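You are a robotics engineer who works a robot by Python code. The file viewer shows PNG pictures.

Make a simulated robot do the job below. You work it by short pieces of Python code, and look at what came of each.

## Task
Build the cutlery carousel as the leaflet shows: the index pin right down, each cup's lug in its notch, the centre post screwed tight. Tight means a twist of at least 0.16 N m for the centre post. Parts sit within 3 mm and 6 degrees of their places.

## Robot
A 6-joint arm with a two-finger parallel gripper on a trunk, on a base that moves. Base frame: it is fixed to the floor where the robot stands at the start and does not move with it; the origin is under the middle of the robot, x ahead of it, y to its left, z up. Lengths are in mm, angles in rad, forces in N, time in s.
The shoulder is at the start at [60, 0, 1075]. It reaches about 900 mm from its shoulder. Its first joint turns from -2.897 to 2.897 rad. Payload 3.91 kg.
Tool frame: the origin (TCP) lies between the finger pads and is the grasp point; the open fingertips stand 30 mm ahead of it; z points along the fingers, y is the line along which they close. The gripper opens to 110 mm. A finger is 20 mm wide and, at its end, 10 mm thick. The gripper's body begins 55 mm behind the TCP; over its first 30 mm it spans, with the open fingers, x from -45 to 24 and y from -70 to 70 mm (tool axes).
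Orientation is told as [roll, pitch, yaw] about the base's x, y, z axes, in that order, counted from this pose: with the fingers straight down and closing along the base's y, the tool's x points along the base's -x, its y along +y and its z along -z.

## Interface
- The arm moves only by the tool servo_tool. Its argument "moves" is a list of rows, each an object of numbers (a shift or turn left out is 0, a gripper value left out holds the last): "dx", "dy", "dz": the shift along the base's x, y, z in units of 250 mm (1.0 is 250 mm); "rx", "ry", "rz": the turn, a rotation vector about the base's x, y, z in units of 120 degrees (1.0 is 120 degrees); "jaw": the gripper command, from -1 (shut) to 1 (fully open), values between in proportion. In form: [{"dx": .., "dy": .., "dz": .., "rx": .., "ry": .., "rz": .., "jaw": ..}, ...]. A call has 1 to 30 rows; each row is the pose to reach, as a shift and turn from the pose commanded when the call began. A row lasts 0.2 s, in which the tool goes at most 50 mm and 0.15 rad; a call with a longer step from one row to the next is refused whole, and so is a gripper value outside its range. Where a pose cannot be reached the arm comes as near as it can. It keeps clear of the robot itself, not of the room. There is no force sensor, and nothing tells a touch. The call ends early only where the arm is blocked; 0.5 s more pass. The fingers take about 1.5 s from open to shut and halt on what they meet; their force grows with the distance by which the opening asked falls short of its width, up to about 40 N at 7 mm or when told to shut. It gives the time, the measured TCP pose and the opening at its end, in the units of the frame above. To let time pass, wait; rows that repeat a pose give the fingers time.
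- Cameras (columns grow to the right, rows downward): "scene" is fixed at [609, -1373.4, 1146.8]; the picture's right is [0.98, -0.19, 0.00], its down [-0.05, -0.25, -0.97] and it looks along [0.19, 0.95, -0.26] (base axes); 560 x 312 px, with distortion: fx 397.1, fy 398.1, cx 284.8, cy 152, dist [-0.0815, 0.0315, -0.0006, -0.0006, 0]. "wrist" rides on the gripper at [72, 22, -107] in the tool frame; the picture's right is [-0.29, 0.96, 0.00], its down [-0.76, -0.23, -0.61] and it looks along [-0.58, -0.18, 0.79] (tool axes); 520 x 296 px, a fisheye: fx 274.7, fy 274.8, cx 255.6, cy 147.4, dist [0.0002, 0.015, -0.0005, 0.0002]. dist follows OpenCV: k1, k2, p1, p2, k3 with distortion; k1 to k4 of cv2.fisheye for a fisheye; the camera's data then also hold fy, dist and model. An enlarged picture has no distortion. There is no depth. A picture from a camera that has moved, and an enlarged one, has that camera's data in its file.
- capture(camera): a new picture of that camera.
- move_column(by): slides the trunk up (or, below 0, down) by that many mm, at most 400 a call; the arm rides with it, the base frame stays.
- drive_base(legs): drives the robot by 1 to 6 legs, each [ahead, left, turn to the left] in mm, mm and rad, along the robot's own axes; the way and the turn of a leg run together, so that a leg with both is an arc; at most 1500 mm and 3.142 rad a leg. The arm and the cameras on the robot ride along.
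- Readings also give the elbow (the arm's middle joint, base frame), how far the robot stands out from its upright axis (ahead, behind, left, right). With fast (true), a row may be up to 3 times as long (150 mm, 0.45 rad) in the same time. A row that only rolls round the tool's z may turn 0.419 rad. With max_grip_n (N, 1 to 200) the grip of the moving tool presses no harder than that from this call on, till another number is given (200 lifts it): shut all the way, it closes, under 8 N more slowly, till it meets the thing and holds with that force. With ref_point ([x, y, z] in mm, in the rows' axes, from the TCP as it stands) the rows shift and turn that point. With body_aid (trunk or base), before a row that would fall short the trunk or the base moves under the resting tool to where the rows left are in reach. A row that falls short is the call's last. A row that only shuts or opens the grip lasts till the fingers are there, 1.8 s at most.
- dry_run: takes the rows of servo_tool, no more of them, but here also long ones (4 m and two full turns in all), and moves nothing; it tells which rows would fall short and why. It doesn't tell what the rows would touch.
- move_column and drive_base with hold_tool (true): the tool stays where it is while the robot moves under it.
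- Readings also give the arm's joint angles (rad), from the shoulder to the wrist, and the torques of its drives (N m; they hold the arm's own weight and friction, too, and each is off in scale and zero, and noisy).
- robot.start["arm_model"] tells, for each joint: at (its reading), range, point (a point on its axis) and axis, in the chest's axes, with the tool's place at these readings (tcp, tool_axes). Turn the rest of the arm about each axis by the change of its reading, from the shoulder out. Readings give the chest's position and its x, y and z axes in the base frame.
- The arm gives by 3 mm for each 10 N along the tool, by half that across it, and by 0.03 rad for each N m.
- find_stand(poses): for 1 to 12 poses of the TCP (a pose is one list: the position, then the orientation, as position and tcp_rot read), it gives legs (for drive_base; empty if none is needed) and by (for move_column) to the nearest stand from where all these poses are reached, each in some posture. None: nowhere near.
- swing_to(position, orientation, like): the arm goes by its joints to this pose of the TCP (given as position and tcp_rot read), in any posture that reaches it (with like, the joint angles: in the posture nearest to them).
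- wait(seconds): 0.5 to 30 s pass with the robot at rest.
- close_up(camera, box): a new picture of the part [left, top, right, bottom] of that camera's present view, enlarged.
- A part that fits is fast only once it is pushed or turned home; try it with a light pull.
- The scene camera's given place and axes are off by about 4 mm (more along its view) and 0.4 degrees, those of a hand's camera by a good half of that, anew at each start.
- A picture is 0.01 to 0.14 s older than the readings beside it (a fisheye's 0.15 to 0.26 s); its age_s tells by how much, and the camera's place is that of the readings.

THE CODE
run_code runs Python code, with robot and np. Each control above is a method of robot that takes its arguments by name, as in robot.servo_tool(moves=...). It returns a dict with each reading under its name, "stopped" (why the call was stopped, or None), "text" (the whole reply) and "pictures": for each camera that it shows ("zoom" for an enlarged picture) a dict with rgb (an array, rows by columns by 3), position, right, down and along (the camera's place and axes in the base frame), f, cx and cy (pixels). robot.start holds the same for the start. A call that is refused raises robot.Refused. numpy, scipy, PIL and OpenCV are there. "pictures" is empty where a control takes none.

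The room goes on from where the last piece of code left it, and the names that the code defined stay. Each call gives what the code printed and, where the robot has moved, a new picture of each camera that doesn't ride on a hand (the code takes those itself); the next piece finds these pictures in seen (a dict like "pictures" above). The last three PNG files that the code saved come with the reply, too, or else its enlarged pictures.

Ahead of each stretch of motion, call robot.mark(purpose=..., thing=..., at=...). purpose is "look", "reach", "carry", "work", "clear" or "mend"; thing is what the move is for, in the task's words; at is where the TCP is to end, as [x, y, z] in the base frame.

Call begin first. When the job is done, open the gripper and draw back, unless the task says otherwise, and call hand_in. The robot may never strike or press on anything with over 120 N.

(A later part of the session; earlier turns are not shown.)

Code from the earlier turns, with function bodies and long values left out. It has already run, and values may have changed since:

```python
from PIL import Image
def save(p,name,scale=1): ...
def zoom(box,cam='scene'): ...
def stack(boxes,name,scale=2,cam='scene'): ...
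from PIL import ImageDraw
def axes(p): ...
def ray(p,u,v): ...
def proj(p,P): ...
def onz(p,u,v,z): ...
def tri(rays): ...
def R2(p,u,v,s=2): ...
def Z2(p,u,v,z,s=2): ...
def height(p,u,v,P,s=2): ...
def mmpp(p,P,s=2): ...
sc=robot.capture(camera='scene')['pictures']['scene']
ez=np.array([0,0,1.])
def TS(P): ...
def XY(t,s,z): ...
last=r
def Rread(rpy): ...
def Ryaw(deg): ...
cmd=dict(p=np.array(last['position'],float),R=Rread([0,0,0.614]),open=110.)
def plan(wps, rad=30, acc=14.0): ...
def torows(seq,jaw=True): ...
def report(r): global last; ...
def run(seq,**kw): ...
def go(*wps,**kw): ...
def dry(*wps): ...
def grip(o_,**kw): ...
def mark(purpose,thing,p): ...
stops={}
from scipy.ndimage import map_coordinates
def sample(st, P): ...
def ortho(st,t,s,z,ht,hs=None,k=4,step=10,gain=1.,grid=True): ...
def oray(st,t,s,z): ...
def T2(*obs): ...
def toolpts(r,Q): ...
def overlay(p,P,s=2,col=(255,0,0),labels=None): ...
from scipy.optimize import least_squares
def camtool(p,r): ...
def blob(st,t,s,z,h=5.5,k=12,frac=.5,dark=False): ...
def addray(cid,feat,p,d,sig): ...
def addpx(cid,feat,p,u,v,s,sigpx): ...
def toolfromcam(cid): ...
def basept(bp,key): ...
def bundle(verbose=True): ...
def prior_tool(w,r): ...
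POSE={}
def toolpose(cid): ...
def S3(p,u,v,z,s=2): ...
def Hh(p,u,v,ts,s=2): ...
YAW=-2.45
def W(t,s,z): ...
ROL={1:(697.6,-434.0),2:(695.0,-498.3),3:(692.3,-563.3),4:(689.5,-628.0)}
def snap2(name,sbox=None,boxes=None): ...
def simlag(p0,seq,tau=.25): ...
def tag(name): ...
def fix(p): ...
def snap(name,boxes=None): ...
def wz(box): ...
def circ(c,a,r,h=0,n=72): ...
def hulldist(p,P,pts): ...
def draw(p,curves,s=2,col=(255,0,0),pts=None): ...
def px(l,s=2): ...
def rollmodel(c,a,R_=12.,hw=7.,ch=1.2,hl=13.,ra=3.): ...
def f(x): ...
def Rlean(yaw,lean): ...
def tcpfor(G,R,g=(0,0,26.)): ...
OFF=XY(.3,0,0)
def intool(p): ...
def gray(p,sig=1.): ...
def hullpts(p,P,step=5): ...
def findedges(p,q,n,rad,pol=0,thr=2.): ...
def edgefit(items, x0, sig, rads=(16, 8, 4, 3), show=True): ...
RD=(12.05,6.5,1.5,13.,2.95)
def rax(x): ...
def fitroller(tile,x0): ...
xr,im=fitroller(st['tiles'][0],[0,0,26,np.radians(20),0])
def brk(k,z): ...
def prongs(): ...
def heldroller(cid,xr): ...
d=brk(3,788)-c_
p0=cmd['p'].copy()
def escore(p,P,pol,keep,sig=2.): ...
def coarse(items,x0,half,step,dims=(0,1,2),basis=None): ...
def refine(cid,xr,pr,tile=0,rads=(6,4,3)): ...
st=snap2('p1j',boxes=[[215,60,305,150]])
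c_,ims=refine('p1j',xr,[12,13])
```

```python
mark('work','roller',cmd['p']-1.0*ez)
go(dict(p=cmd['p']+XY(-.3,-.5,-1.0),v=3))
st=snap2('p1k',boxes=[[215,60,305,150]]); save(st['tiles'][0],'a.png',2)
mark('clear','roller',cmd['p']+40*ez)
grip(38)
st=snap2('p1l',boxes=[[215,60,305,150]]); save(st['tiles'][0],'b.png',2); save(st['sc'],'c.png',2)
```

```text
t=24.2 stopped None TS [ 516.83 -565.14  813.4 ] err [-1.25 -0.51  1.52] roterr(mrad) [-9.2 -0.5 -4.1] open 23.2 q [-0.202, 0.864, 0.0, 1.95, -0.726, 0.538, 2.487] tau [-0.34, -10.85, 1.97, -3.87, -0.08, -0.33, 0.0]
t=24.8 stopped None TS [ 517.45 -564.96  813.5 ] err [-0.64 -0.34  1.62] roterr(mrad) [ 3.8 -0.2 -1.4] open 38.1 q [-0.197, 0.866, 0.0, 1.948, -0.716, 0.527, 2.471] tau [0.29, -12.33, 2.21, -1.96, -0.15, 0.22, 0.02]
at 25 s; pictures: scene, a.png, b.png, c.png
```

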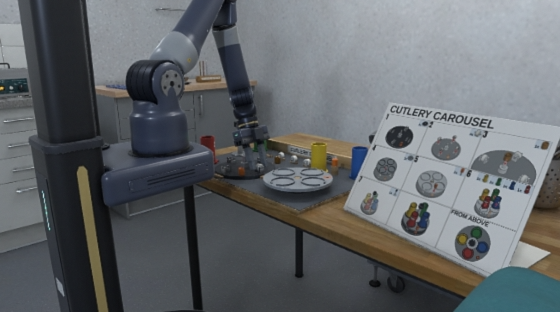

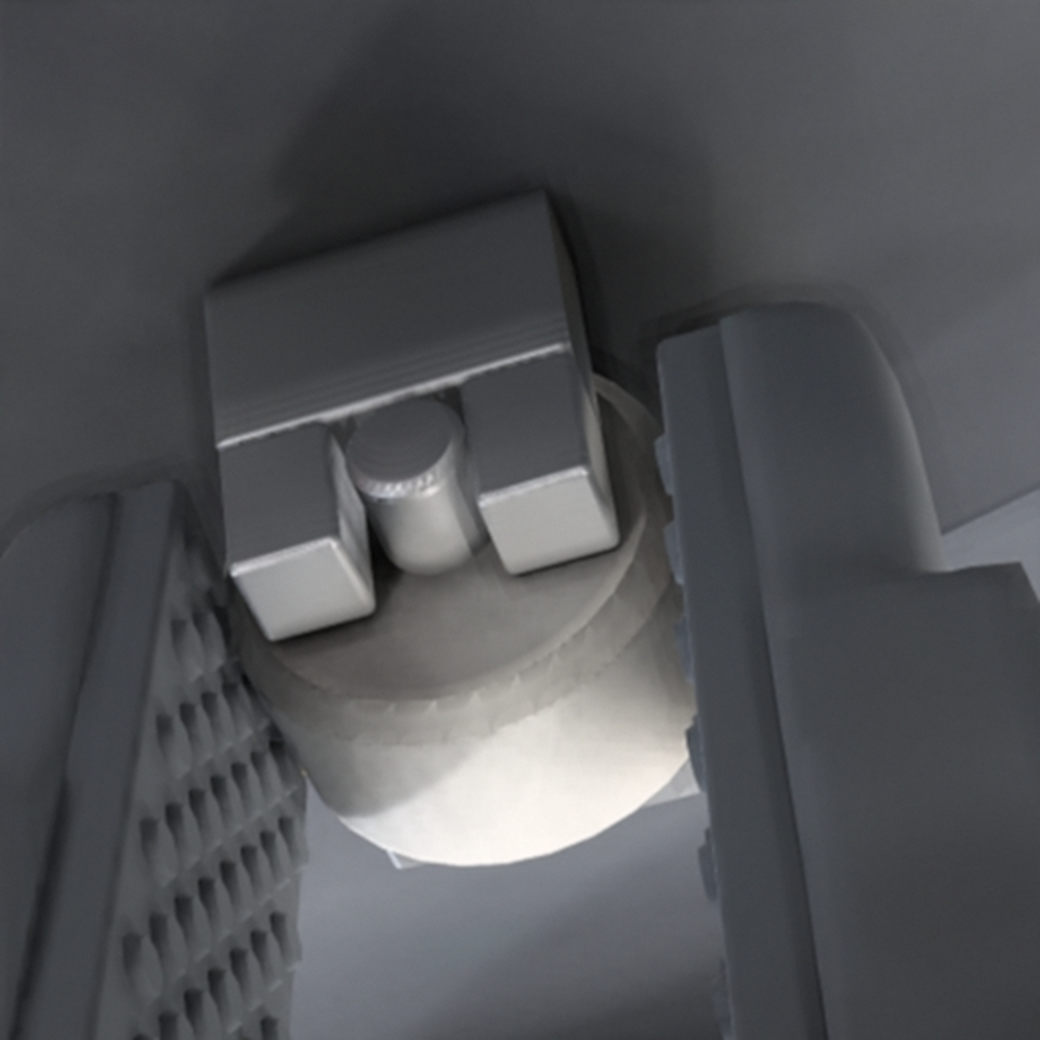

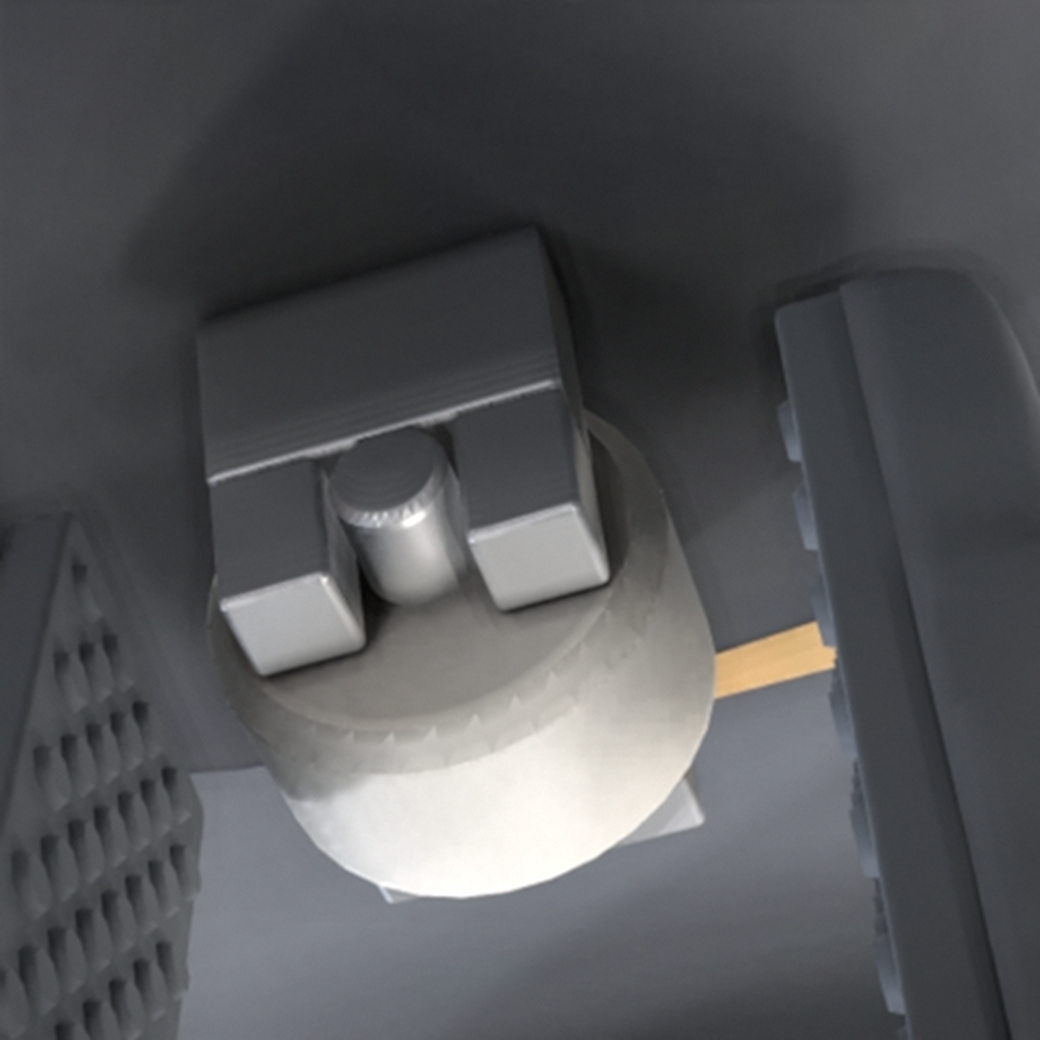

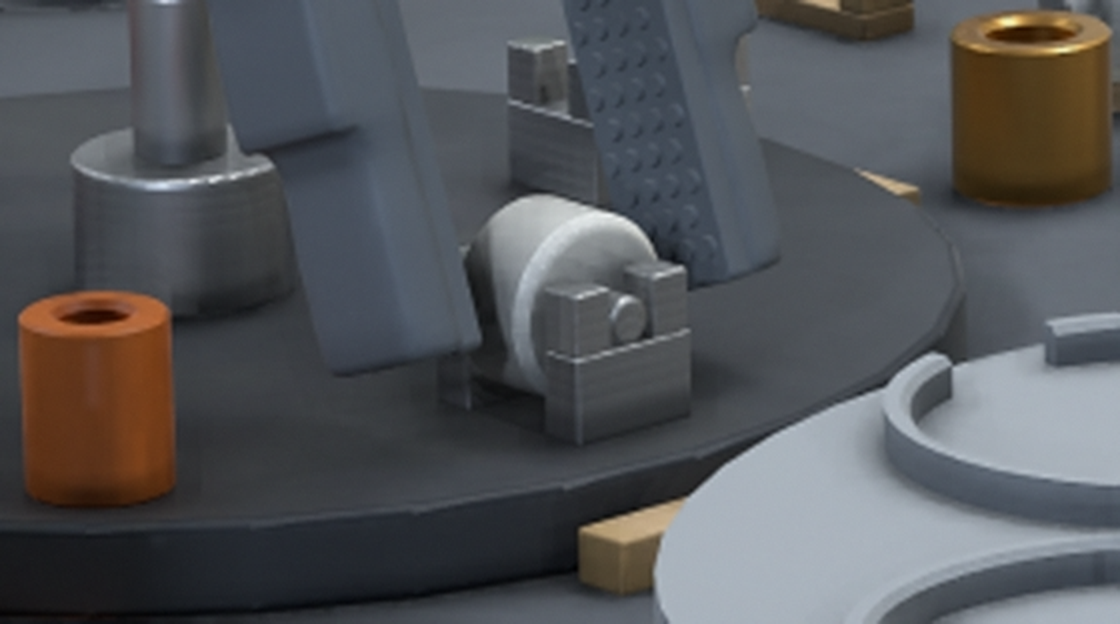

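```python
def settle(sec=.5):
    r=robot.wait(seconds=sec); report(r); return r
t,s=ROL[2]; t-=1
mark('reach','roller',W(t,s,804.5))
go(dict(p=cmd['p']+38*ez,v=25,r=14),dict(p=W(t,s,850),R=Ryaw(YAW),open=40,v=40,r=8),dict(p=W(t,s,833),v=10))
settle()
st=snap2('r2h',boxes=[[205,30,295,120],[100,40,200,140],[20,70,110,160],[330,0,430,100],[420,40,520,140],[140,0,230,70]])
def fitcradled(st,t,s,tile=0,z=779.3):
    pw=fix(st['tiles'][tile]); ps=fix(st['sc'])
    M=lambda x:rollmodel(XY(*x[:3]),XY(-np.cos(x[3]),-np.sin(x[3]),0),*RD)
    items=[(pw,lambda x:np.vstack(M(x)[0]),1,None),(pw,lambda x:np.vstack(M(x)[1][1:]),0,lambda q,n:n@[.29,.957]<.1)]
    x0=coarse(items,[t,s,z,np.radians(YAW)],2.4,.6,dims=(0,1))
    x,ims=edgefit(items,x0,[1,1,.2,.02],rads=(6,4,3)); print('roller',x[:3],np.degrees(x[3])); return x,ims
x,ims=fitcradled(st,t,s); save(ims[0],'a.png'); save(st['w'],'b.png',2); save(st['sc'],'c.png',2)
```

```text
t=28.8 stopped None TS [ 693.27 -498.05  832.3 ] err [-0.43  0.25 -0.7 ] roterr(mrad) [-0.9  3.  -4.2] open 39.2 q [-0.126, 1.002, 0.0, 1.351, -0.002, 0.791, 0.173] tau [-0.42, -16.49, 2.23, -6.31, -0.09, -0.03, 0.04]
t=29.3 stopped None TS [ 693.19 -497.99  832.7 ] err [-0.51  0.31 -0.3 ] roterr(mrad) [-3.8  4.2 -7.2] open 39.2 q [-0.126, 1.002, 0.0, 1.353, -0.002, 0.791, 0.173] tau [-0.34, -16.1, 1.8, -6.22, -0.07, 0.09, 0.03]
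edges [114, 13] median px 0.94 inliers 0.66
roller [ 692.56 -497.29  782.03] -2.636194983747418
at 29 s; pictures: scene, a.png, b.png, c.png
```

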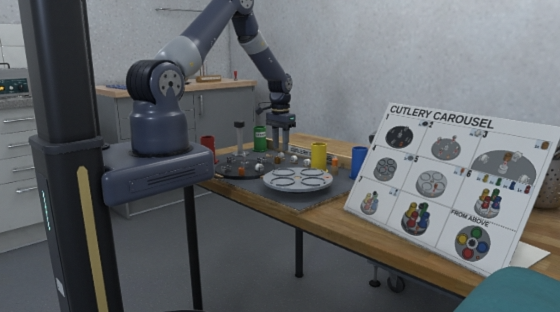

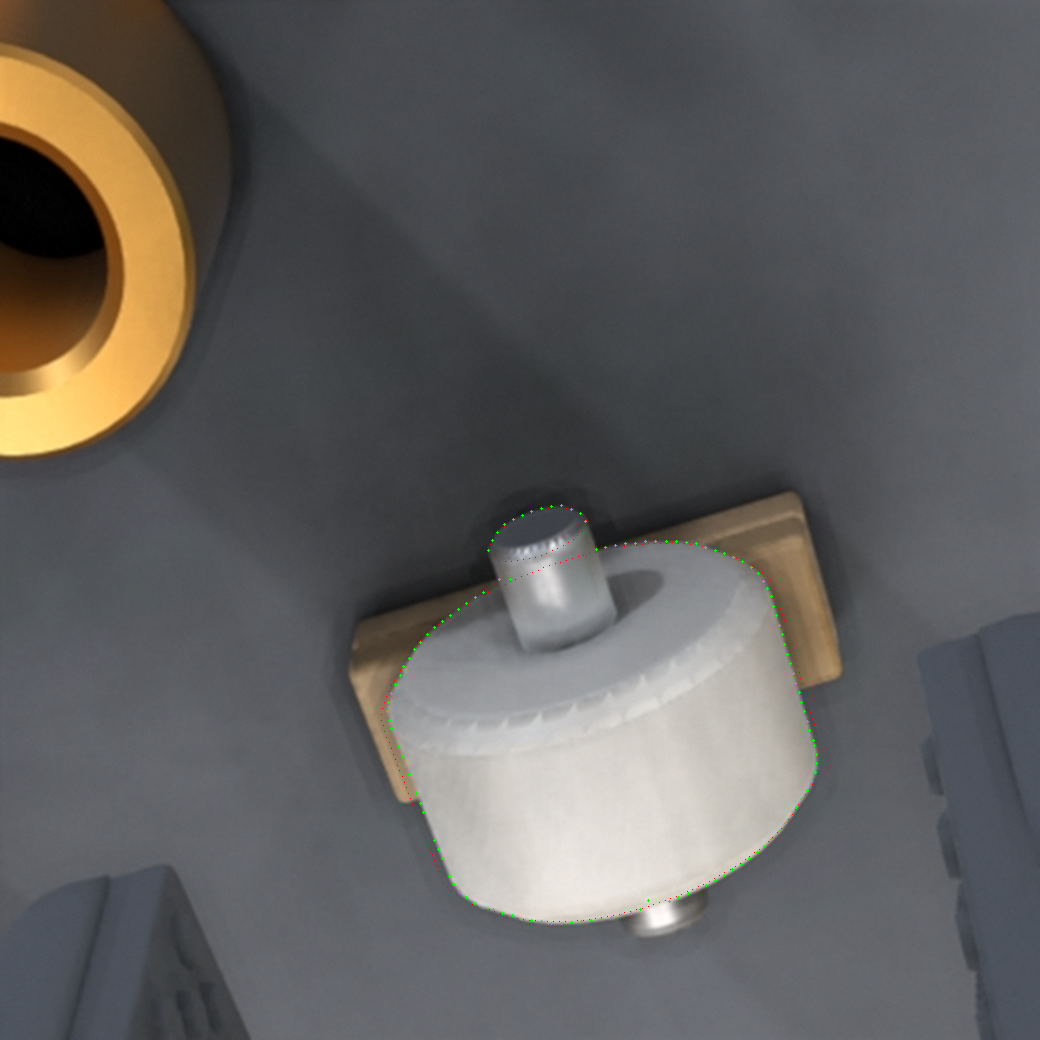

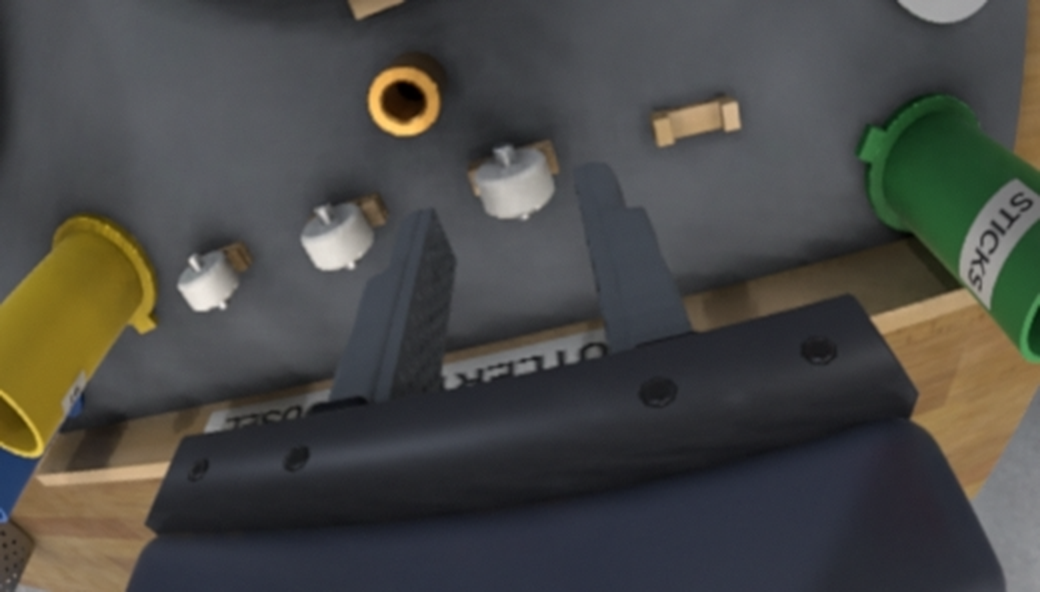

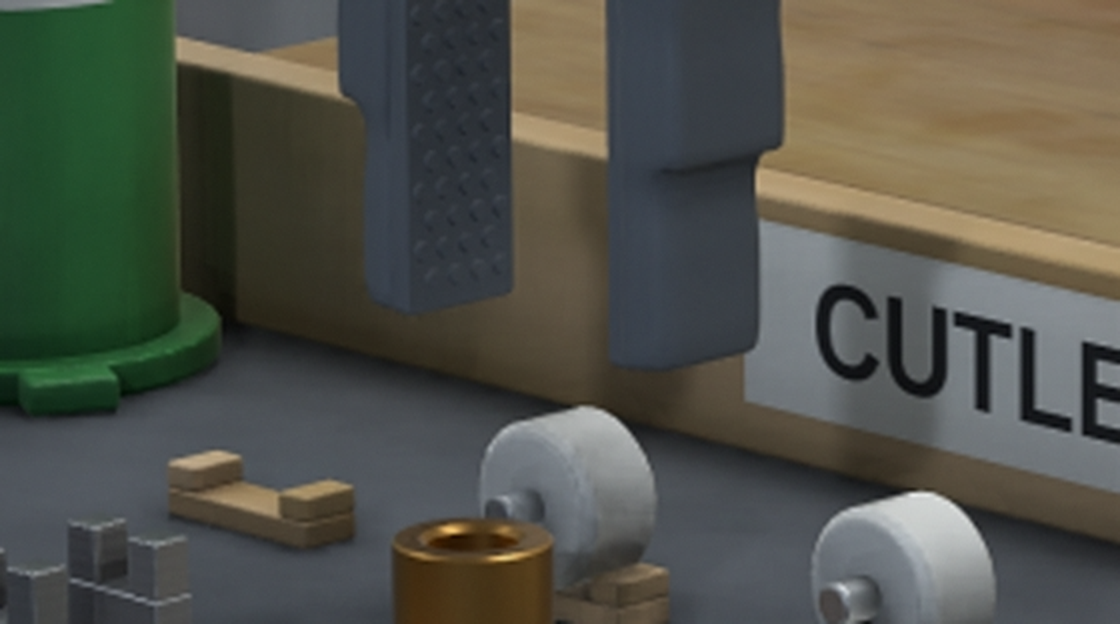

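```python
def edgefit(items,x0,sig,rads=(16,8,4,3),xp=None,wt=.25):
    x=np.array(x0,float); x0=x.copy() if xp is None else np.array(xp,float); sig=np.array(sig,float)
    for rad in rads:
        E=[]
        for p,fn,pol,keep in items:
            q,n=hullpts(p,fn(x)); e,ok=findedges(p,q,n,rad,pol)
            if keep is not None: ok&=keep(q,n)
            E.append(e[ok])
        cc=max(1.,rad/4)
        raw=lambda y:np.concatenate([hulldist(it[0],it[1](x0+y*sig),e) for it,e in zip(items,E)])
        def f(y):
            r_=raw(y); return np.r_[wt*np.sign(r_)*cc*np.sqrt(np.log1p((r_/cc)**2)),y]
        so=least_squares(f,(x-x0)/sig+1e-3,diff_step=None); x=x0+so.x*sig
    rs=raw(so.x); print('edges',[len(e) for e in E],'median px',np.median(abs(rs)).round(2),'inliers',(abs(rs)<1.5).mean().round(2))
    ims={}
    for it,e in zip(items,E):
        p=it[0]
        if id(p) not in ims: ims[id(p)]=Image.fromarray(p['rgb']).resize((p['rgb'].shape[1]*2,p['rgb'].shape[0]*2),Image.LANCZOS)
        d=ImageDraw.Draw(ims[id(p)]); q,n=hullpts(p,it[1](x),3)
        for u,v in (q+.5)*2-.5: d.point((u,v),fill=(255,0,0))
        for u,v in (e+.5)*2-.5: d.ellipse([u-1,v-1,u+1,v+1],fill=(0,255,0))
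    return x,[np.array(i) for i in ims.values()]
def fitroller(tile,x0):
    p=intool(tile); M=lambda x:rollmodel(x[:3],rax(x),*RD)
    side=np.array([.957,-.29]); ends=lambda q,n:abs(n@side)<.85
    items=[(p,lambda x:np.vstack(M(x)[0]),1,ends),(p,lambda x:M(x)[0][0],0,lambda q,n:n@[.29,.957]>.3),(p,lambda x:np.vstack(M(x)[1][1:]),0,lambda q,n:n@[.29,.957]<.1)]
    xs=coarse(items,x0,2.4,.3,dims=(0,))
    x,ims=edgefit(items,xs,[2,.3,.5,.03,.01],rads=(8,4,3),xp=x0); print('roller in tool',x[:3],np.degrees(x[3:])); return x,ims[0]
go(dict(p=cmd['p']+XY(.5,.3,-28.3),v=10))
grip(0,max_grip_n=15)
st=snap2('r2g',boxes=[[215,60,305,150]])
xr,im=fitroller(st['tiles'][0],[0,0,779.3*-1+last['position'][2],0,0]); save(im,'a.png'); save(st['sc'],'b.png',2)
```

```text
t=30.3 stopped None TS [ 693.71 -499.33  804.8 ] err [-0.49 -1.33  0.1 ] roterr(mrad) [-2.9  3.1  2.8] open 39.2 q [-0.126, 1.061, 0.0, 1.34, -0.002, 0.744, 0.166] tau [-0.72, -16.74, 2.06, -5.99, -0.15, 0.03, 0.08]
t=32.3 stopped None TS [ 693.91 -499.23  805.  ] err [-0.29 -1.23  0.3 ] roterr(mrad) [2.  0.9 3.8] open 23.1 q [-0.124, 1.059, 0.0, 1.342, 0.003, 0.74, 0.161] tau [0.42, -16.42, 1.68, -6.35, -0.14, 0.1, 0.04]
edges [75, 42, 15] median px 1.28 inliers 0.54
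roller in tool [-0.08  0.16 25.58] [ 0.88 -0.15]
at 32 s; pictures: scene, a.png, b.png
```

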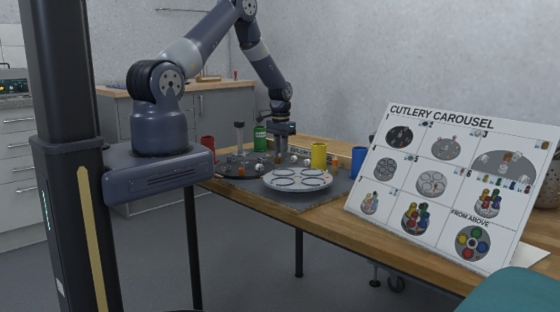

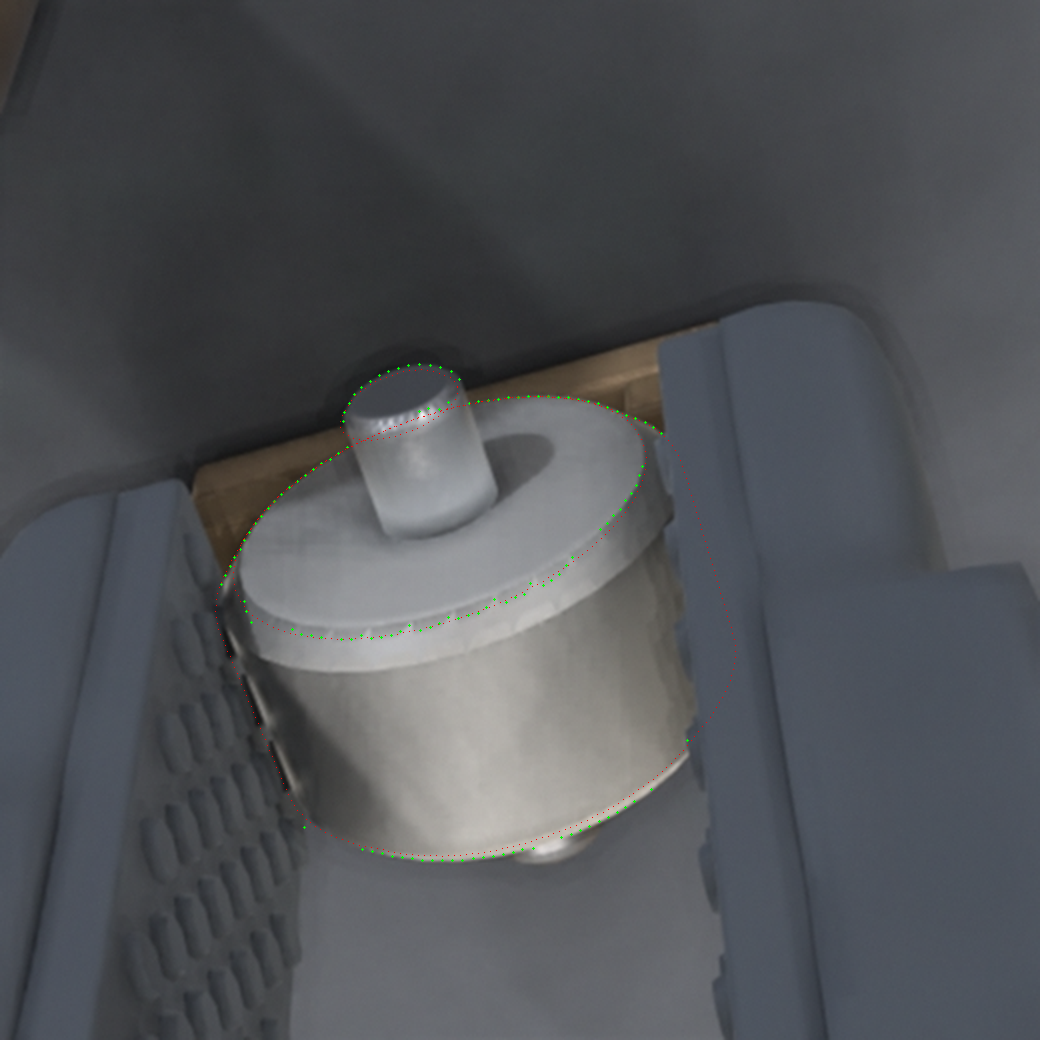

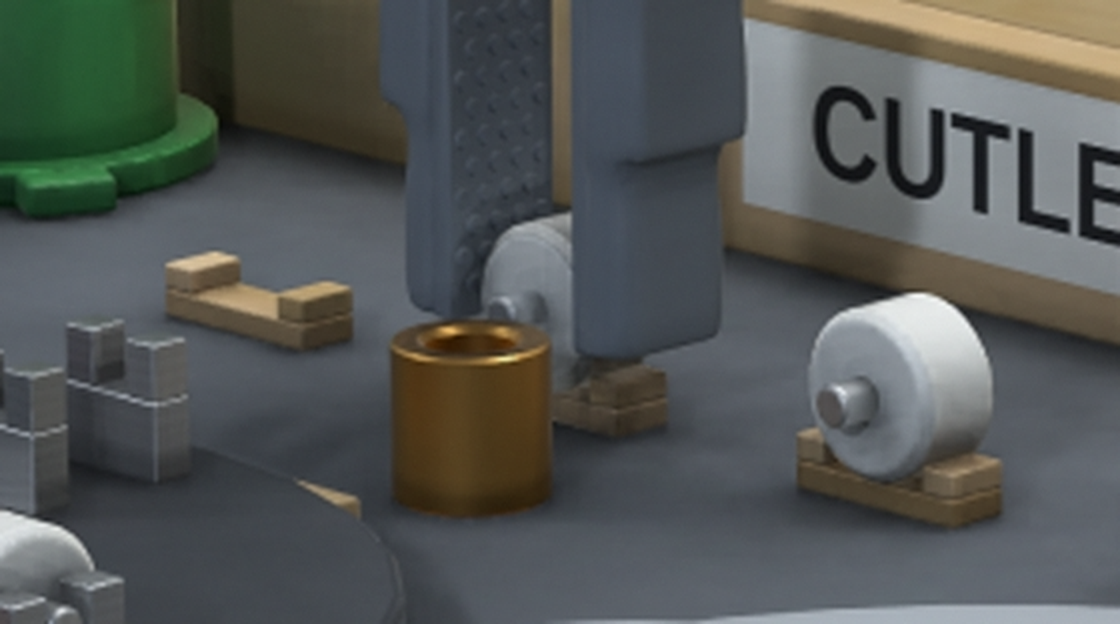

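```python
xr[3]=np.radians(.3); g=xr[:3]; Rp=Ryaw(YAW)
mark('carry','roller',tcpfor(brk(0,788),Rp,g))
go(dict(p=cmd['p']+42*ez,v=22,r=12),dict(p=tcpfor(brk(0,821)-OFF,Rp,g),R=Rp,r=6,v=30),dict(p=tcpfor(brk(0,808)-OFF,Rp,g),v=8))
settle()
st=snap2('p2h',boxes=[[215,50,305,140]])
c_,ims=refine('p2h',xr,[0,1]); print('target',TS(brk(0,788)))
save(ims[0],'a.png'); save(ims[1],'b.png')
```

```text
t=34.4 stopped None TS [ 592.73 -505.01  834.7 ] err [-1.16 -0.69  1.12] roterr(mrad) [ 1.  -1.   2.8] open 23.1 q [-0.14, 0.843, 0.0, 1.733, 0.0, 0.564, 0.178] tau [-0.43, -13.56, 2.02, -4.21, -0.07, 0.02, 0.05]
t=34.9 stopped None TS [ 592.59 -505.04  834.8 ] err [-1.3  -0.72  1.22] roterr(mrad) [ 1.  -1.   2.8] open 23.1 q [-0.14, 0.843, 0.0, 1.733, 0.0, 0.565, 0.178] tau [-0.53, -13.5, 2.23, -4.97, -0.11, 0.12, -0.02]
edges [40, 41, 31, 9] median px 0.79 inliers 0.67
delta [ 1.28 -0.03 -1.15] roller at [ 594.05 -504.27  807.56] axis [-999.29   37.43    4.3 ] cmd G [ 593.99 -504.17  808.  ]
target [ 594.29 -504.17  788.  ]
at 35 s; pictures: scene, a.png, b.png
```

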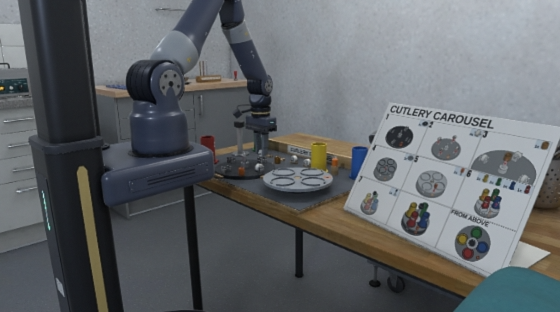

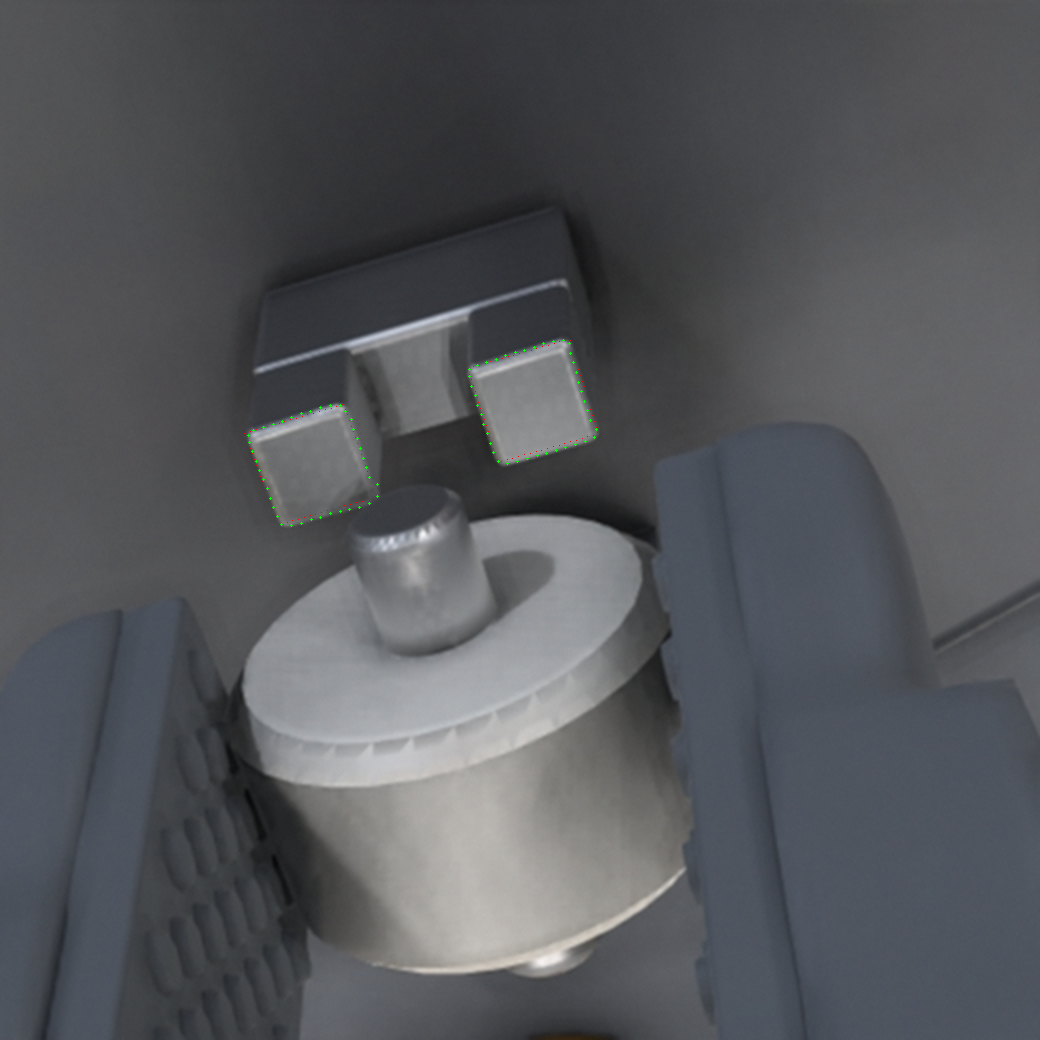

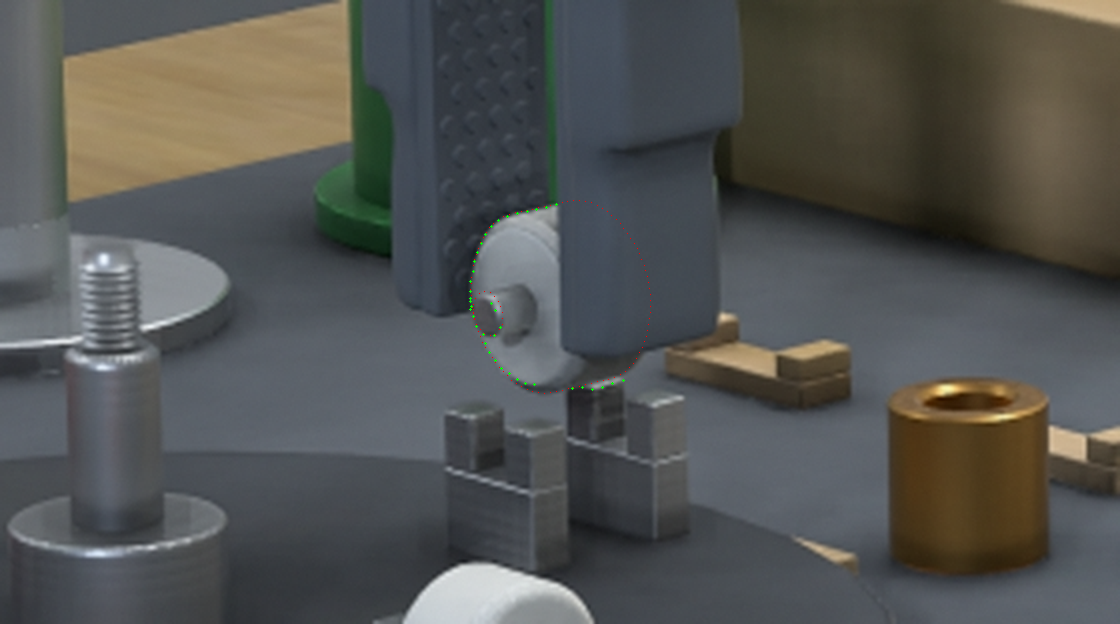

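```python
go(dict(p=cmd['p']+XY(.2,.1,-20.5),v=6))
settle()
st=snap2('p2j',boxes=[[215,60,305,150]])
c_,ims=refine('p2j',xr,[0,1]); save(ims[0],'a.png'); save(st['sc'],'b.png',2)
```

```text
t=36.1 stopped None TS [ 592.94 -505.41  814.8 ] err [-1.15 -1.19  1.72] roterr(mrad) [ 1.  -1.   2.8] open 23.1 q [-0.14, 0.894, 0.0, 1.724, 0.0, 0.522, 0.178] tau [-0.35, -13.02, 2.3, -3.84, -0.04, 0.07, 0.04]
t=36.6 stopped None TS [ 592.94 -505.41  814.8 ] err [-1.15 -1.19  1.72] roterr(mrad) [ 1.  -1.   2.8] open 23.1 q [-0.14, 0.894, 0.0, 1.724, 0.0, 0.522, 0.178] tau [-0.62, -13.08, 1.83, -3.89, -0.09, 0.04, 0.03]
edges [45, 43, 18, 10] median px 0.98 inliers 0.66
delta [ 0.92  0.77 -0.57] roller at [ 594.27 -504.62  788.23] axis [-999.28   37.76    4.23] cmd G [ 594.19 -504.07  787.5 ]
at 37 s; pictures: scene, a.png, b.png
```

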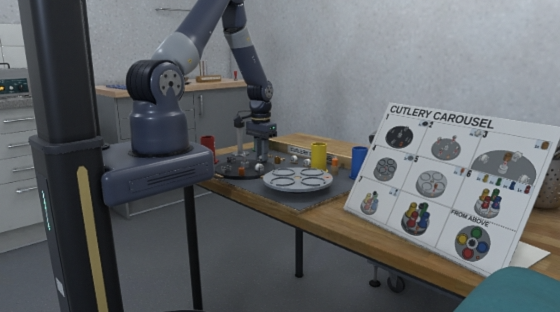

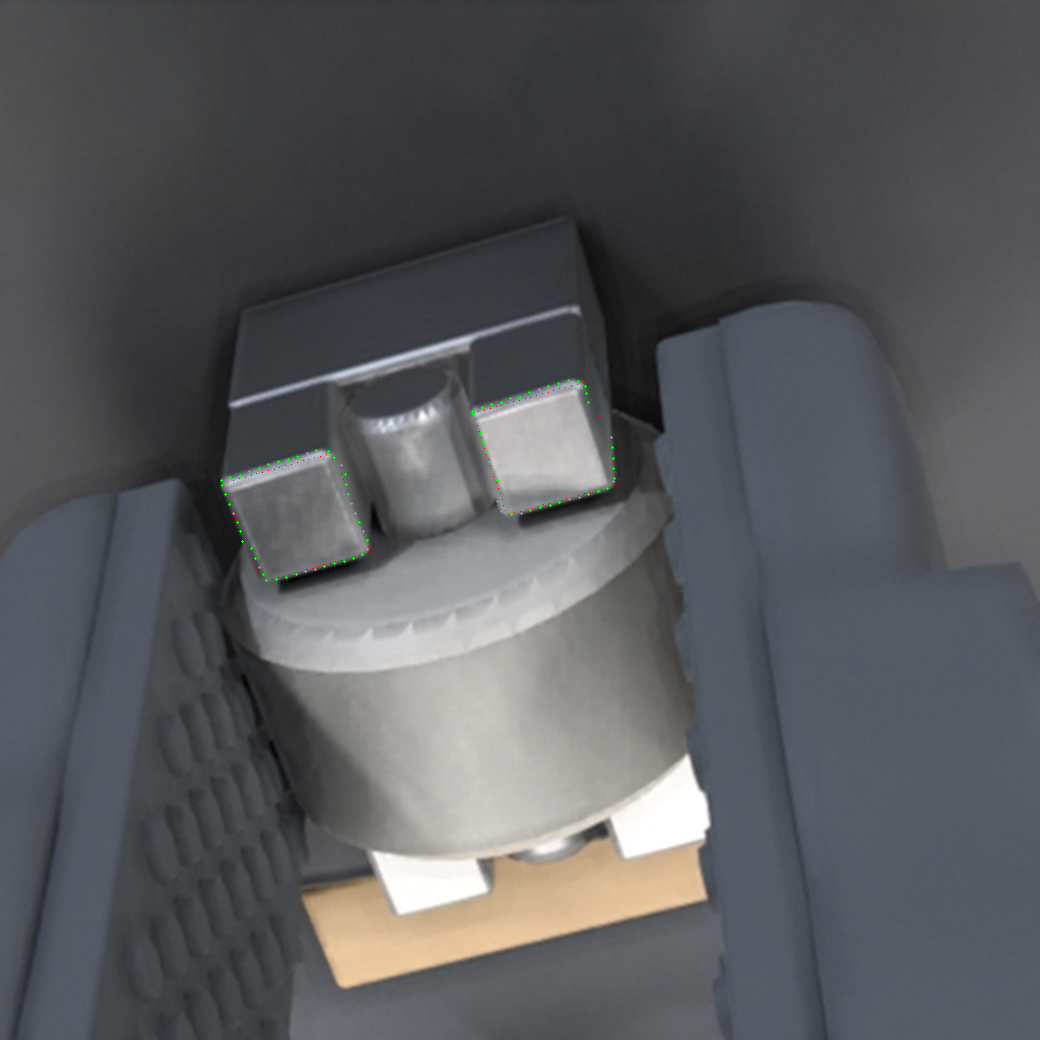

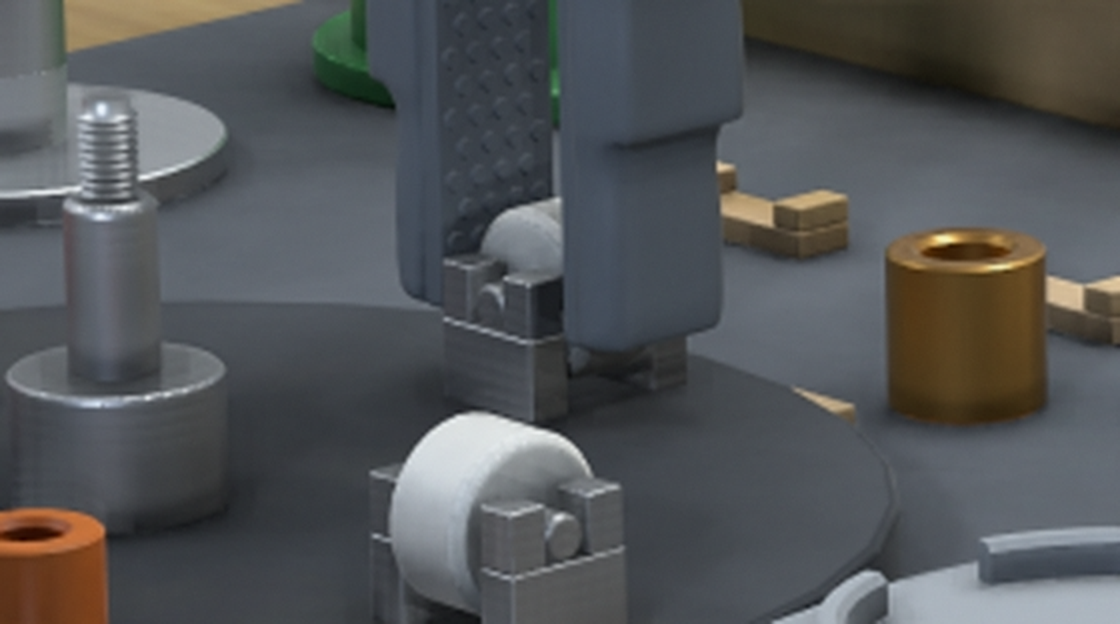

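```python
mark('clear','roller',cmd['p']+35*ez)
grip(40)
t,s=691.4,-562.9
mark('reach','roller',W(t,s,804.7))
go(dict(p=cmd['p']+36*ez,v=22,r=12),dict(p=W(t,s,849),v=30,r=10),dict(p=W(t,s,804.7),v=10))
st=snap2('r3h',boxes=[[215,60,305,150],[60,60,160,160],[0,90,90,180],[90,0,190,100]])
save(st['w'],'a.png',2); save(st['sc'],'b.png',2)
u,v=proj(fix(sc),XY(680,-660,850))[0]; save(zoom([u-42,v-30,u+42,v+17]),'c.png',2)
```

```text
t=37.4 stopped None TS [ 593.49 -505.67  814.4 ] err [-0.6  -1.45  1.32] roterr(mrad) [-0.  -1.   2.8] open 40.1 q [-0.14, 0.895, 0.0, 1.723, 0.0, 0.522, 0.178] tau [-0.31, -13.96, 2.0, -4.02, -0.1, 0.05, -0.02]
t=40.0 stopped None TS [ 690.69 -563.93  805.  ] err [-0.41 -1.03  0.3 ] roterr(mrad) [ 1.  -1.   2.8] open 40.1 q [0.003, 1.049, 0.0, 1.37, 0.0, 0.723, 0.035] tau [-0.34, -16.48, 2.0, -6.27, -0.07, 0.08, -0.01]
at 40 s; pictures: scene, a.png, b.png, c.png
```

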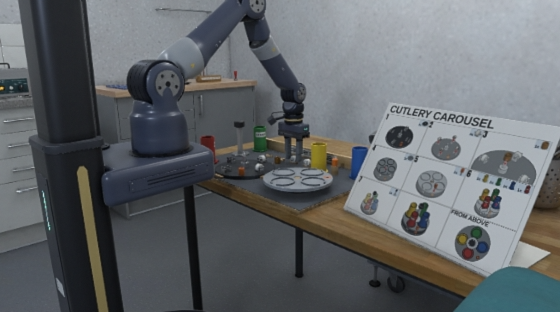

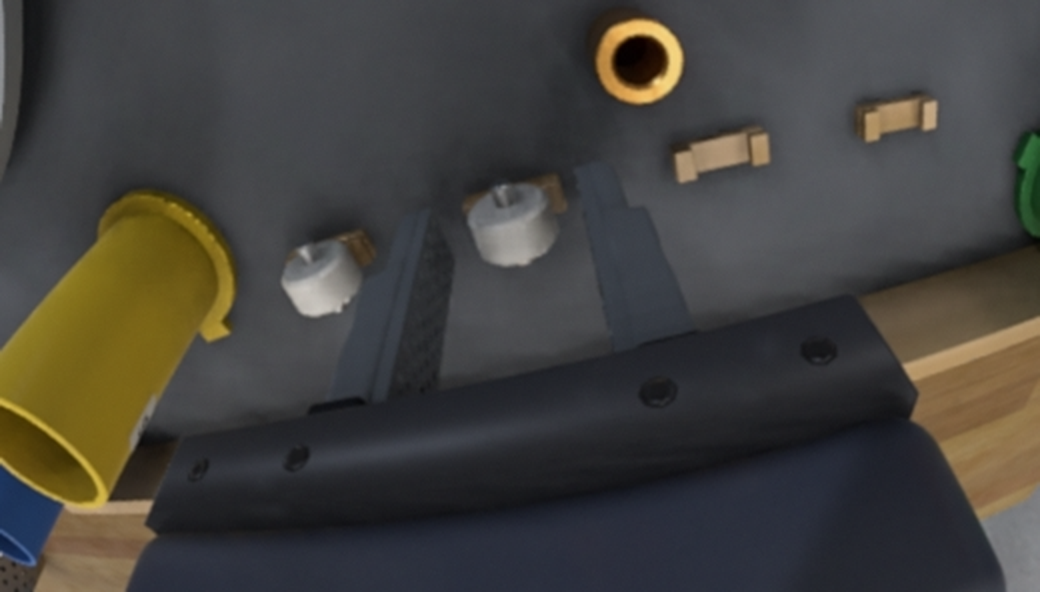

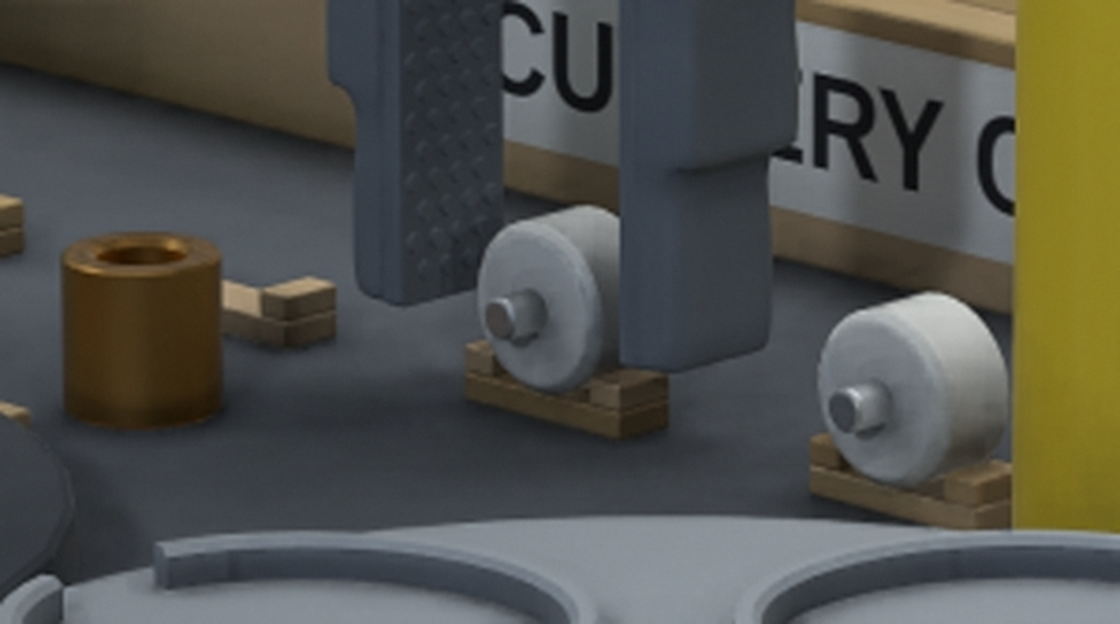

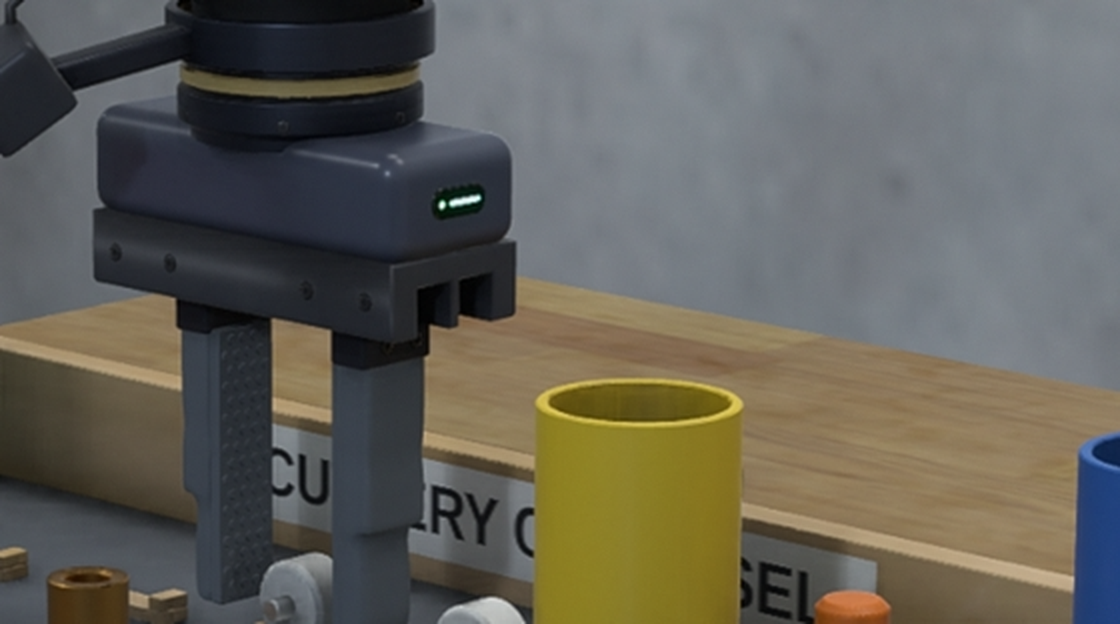

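```python
u,v=proj(fix(sc),XY(680,-660,850))[0]; zc=zoom([u-42,v-30,u+42,v+17])
tp,Rt=cmd['p']+OFF,cmd['R']
f=lambda x:np.ravel(proj(fix(zc),tp+Rt.apply([[x[0],-x[1],x[2]],[x[0],x[1],x[2]],[-x[0],-x[1],x[2]]]))-px([(393,343),(95,281),(515,316)]))
so=least_squares(f,[20,58,-55]); print('rail',so.x,so.fun)
grip(0,max_grip_n=15)
st=snap2('r3g',boxes=[[215,60,305,150],[40,80,140,180],[0,160,90,270],[120,90,210,180]])
xr,im=fitroller(st['tiles'][0],[0,0,25.6,0,0]); save(im,'a.png')
# cup model: top rim from the scene, foot from the wrist
save(ortho('r3g',680,-670,767,50,70,k=8),'b.png')
print([S3(zc,640,402,z) for z in (856,858,860)], 208*mmpp(fix(zc),XY(670,-692,858)))
```

```text
rail [ 22.49  55.04 -55.32] [-0.    0.04  0.01 -0.03  0.   -0.02]
t=41.9 stopped None TS [ 690.66 -564.15  804.8 ] err [-0.44 -1.25  0.1 ] roterr(mrad) [1.  1.  2.8] open 22.9 q [0.005, 1.047, 0.0, 1.37, 0.0, 0.723, 0.033] tau [0.13, -15.62, 2.01, -5.26, -0.07, -0.02, -0.06]
edges [77, 40, 15] median px 1.44 inliers 0.53
roller in tool [-0.21  0.23 25.45] [ 0.76 -0.03]
[array([ 670.57, -693.21,  856.  ]), array([ 663.86, -698.62,  858.  ]), array([ 657.15, -704.03,  860.  ])] 50.31134618934776
at 42 s; pictures: scene, a.png, b.png
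```

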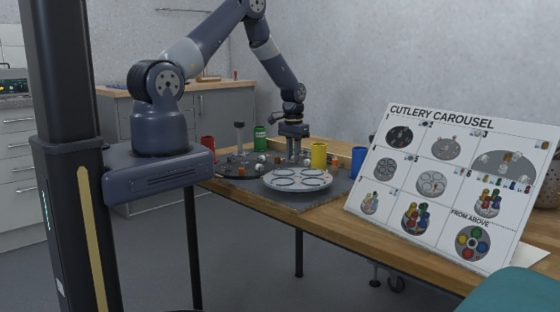

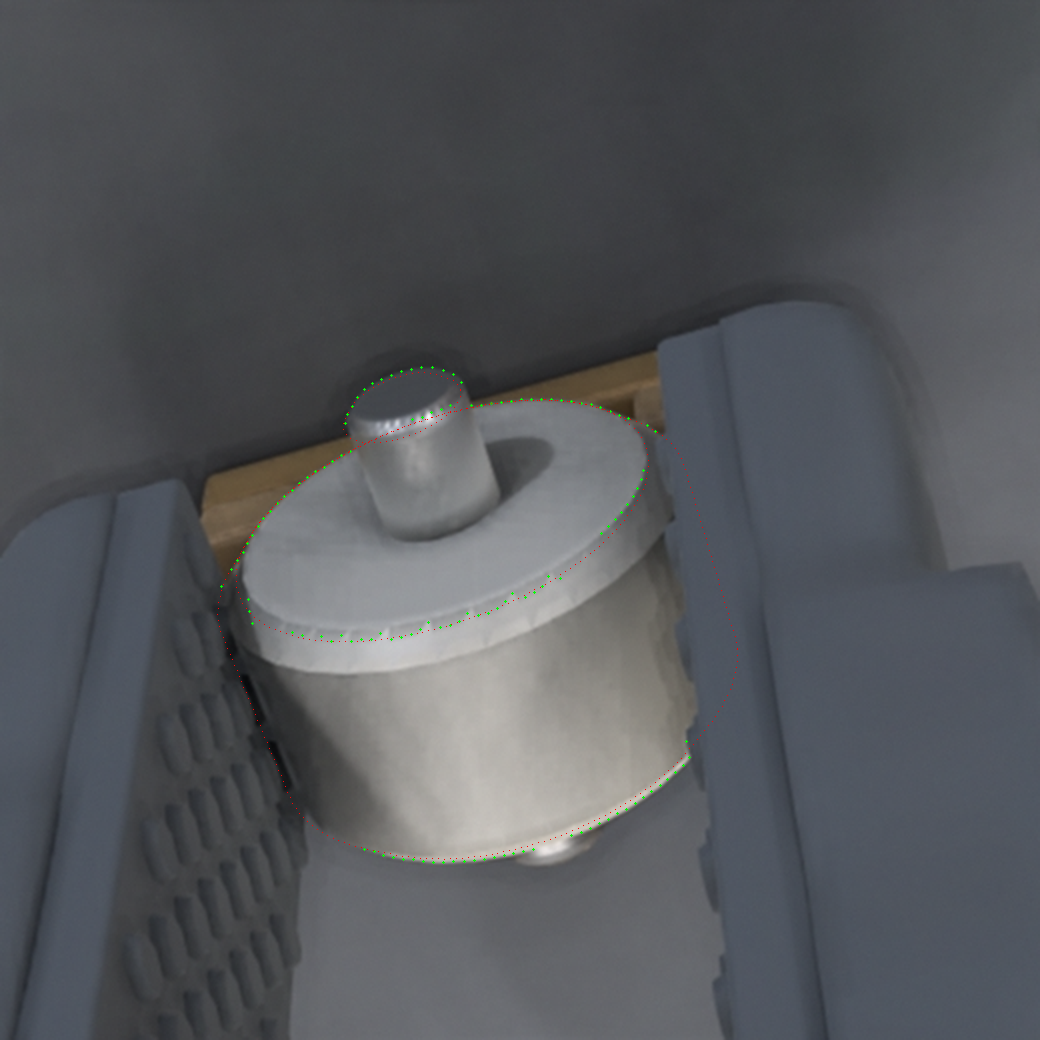

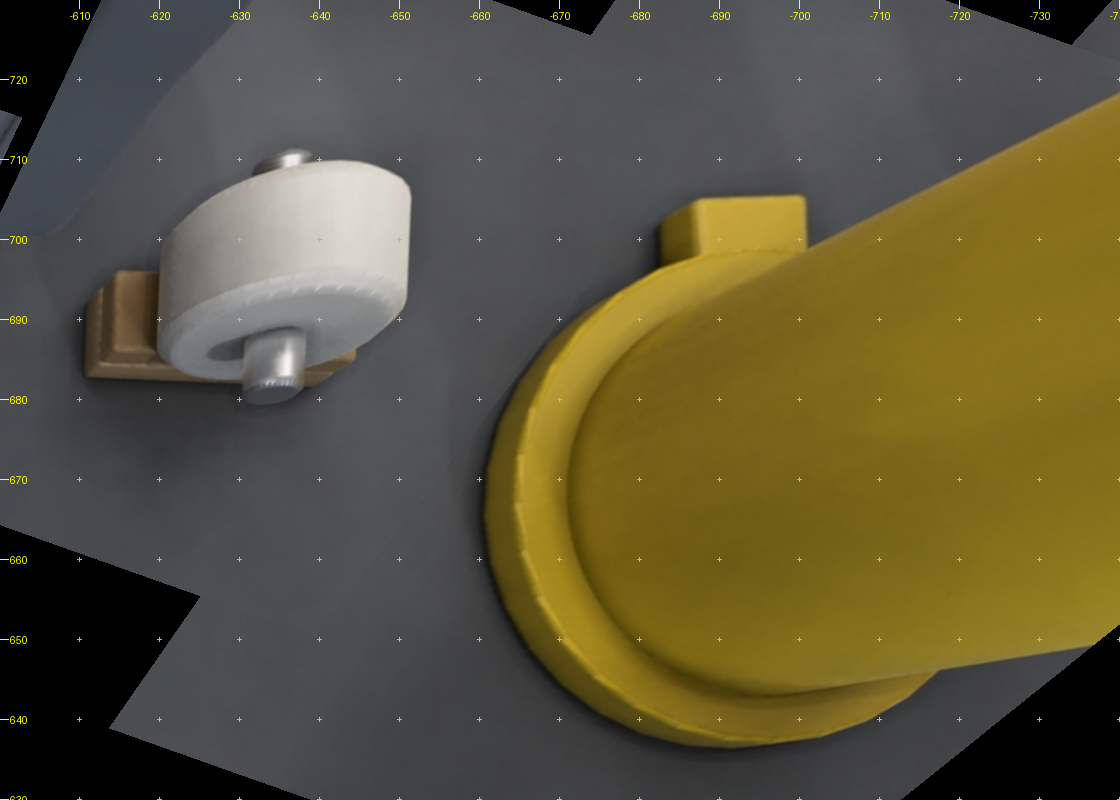

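```python
xr[3]=np.radians(.3); g=xr[:3]; Rp=Ryaw(YAW+90)
mark('carry','roller',tcpfor(brk(1,788),Rp,g))
go(dict(p=cmd['p']+50*ez,v=25,r=16),dict(p=tcpfor(brk(1,830)-OFF,Rp,g),R=Rp,r=8,v=40),dict(p=tcpfor(brk(1,808)-OFF,Rp,g),v=9))
settle()
st=snap2('p3h',boxes=[[215,50,305,140]])
c_,ims=refine('p3h',xr,[4,5]); print('target',TS(brk(1,788)))
save(ims[0],'a.png'); save(ims[1],'b.png')
```

```text
t=46.2 stopped None TS [ 522.22 -426.31  833.9 ] err [-0.45  0.16  0.45] roterr(mrad) [ 0.  1. -0.] open 23.1 q [-0.386, 0.784, 0.0, 1.897, 0.002, 0.463, -1.145] tau [0.12, -12.18, 2.24, -3.41, 0.0, 0.1, 0.02]
t=46.7 stopped None TS [ 522.03 -426.06  834.8 ] err [-0.64  0.41  1.35] roterr(mrad) [ 0.  1. -2.] open 23.1 q [-0.386, 0.784, 0.0, 1.897, 0.002, 0.461, -1.143] tau [-0.39, -12.44, 2.17, -3.31, -0.07, 0.09, 0.01]
edges [41, 42, 35, 13] median px 0.97 inliers 0.79
delta [ 1.17  1.24 -2.06] roller at [ 522.19 -424.98  806.86] axis [ -43.29 -999.05    4.15] cmd G [ 522.45 -426.24  808.  ]
target [ 522.75 -426.24  788.  ]
at 47 s; pictures: scene, a.png, b.png
```

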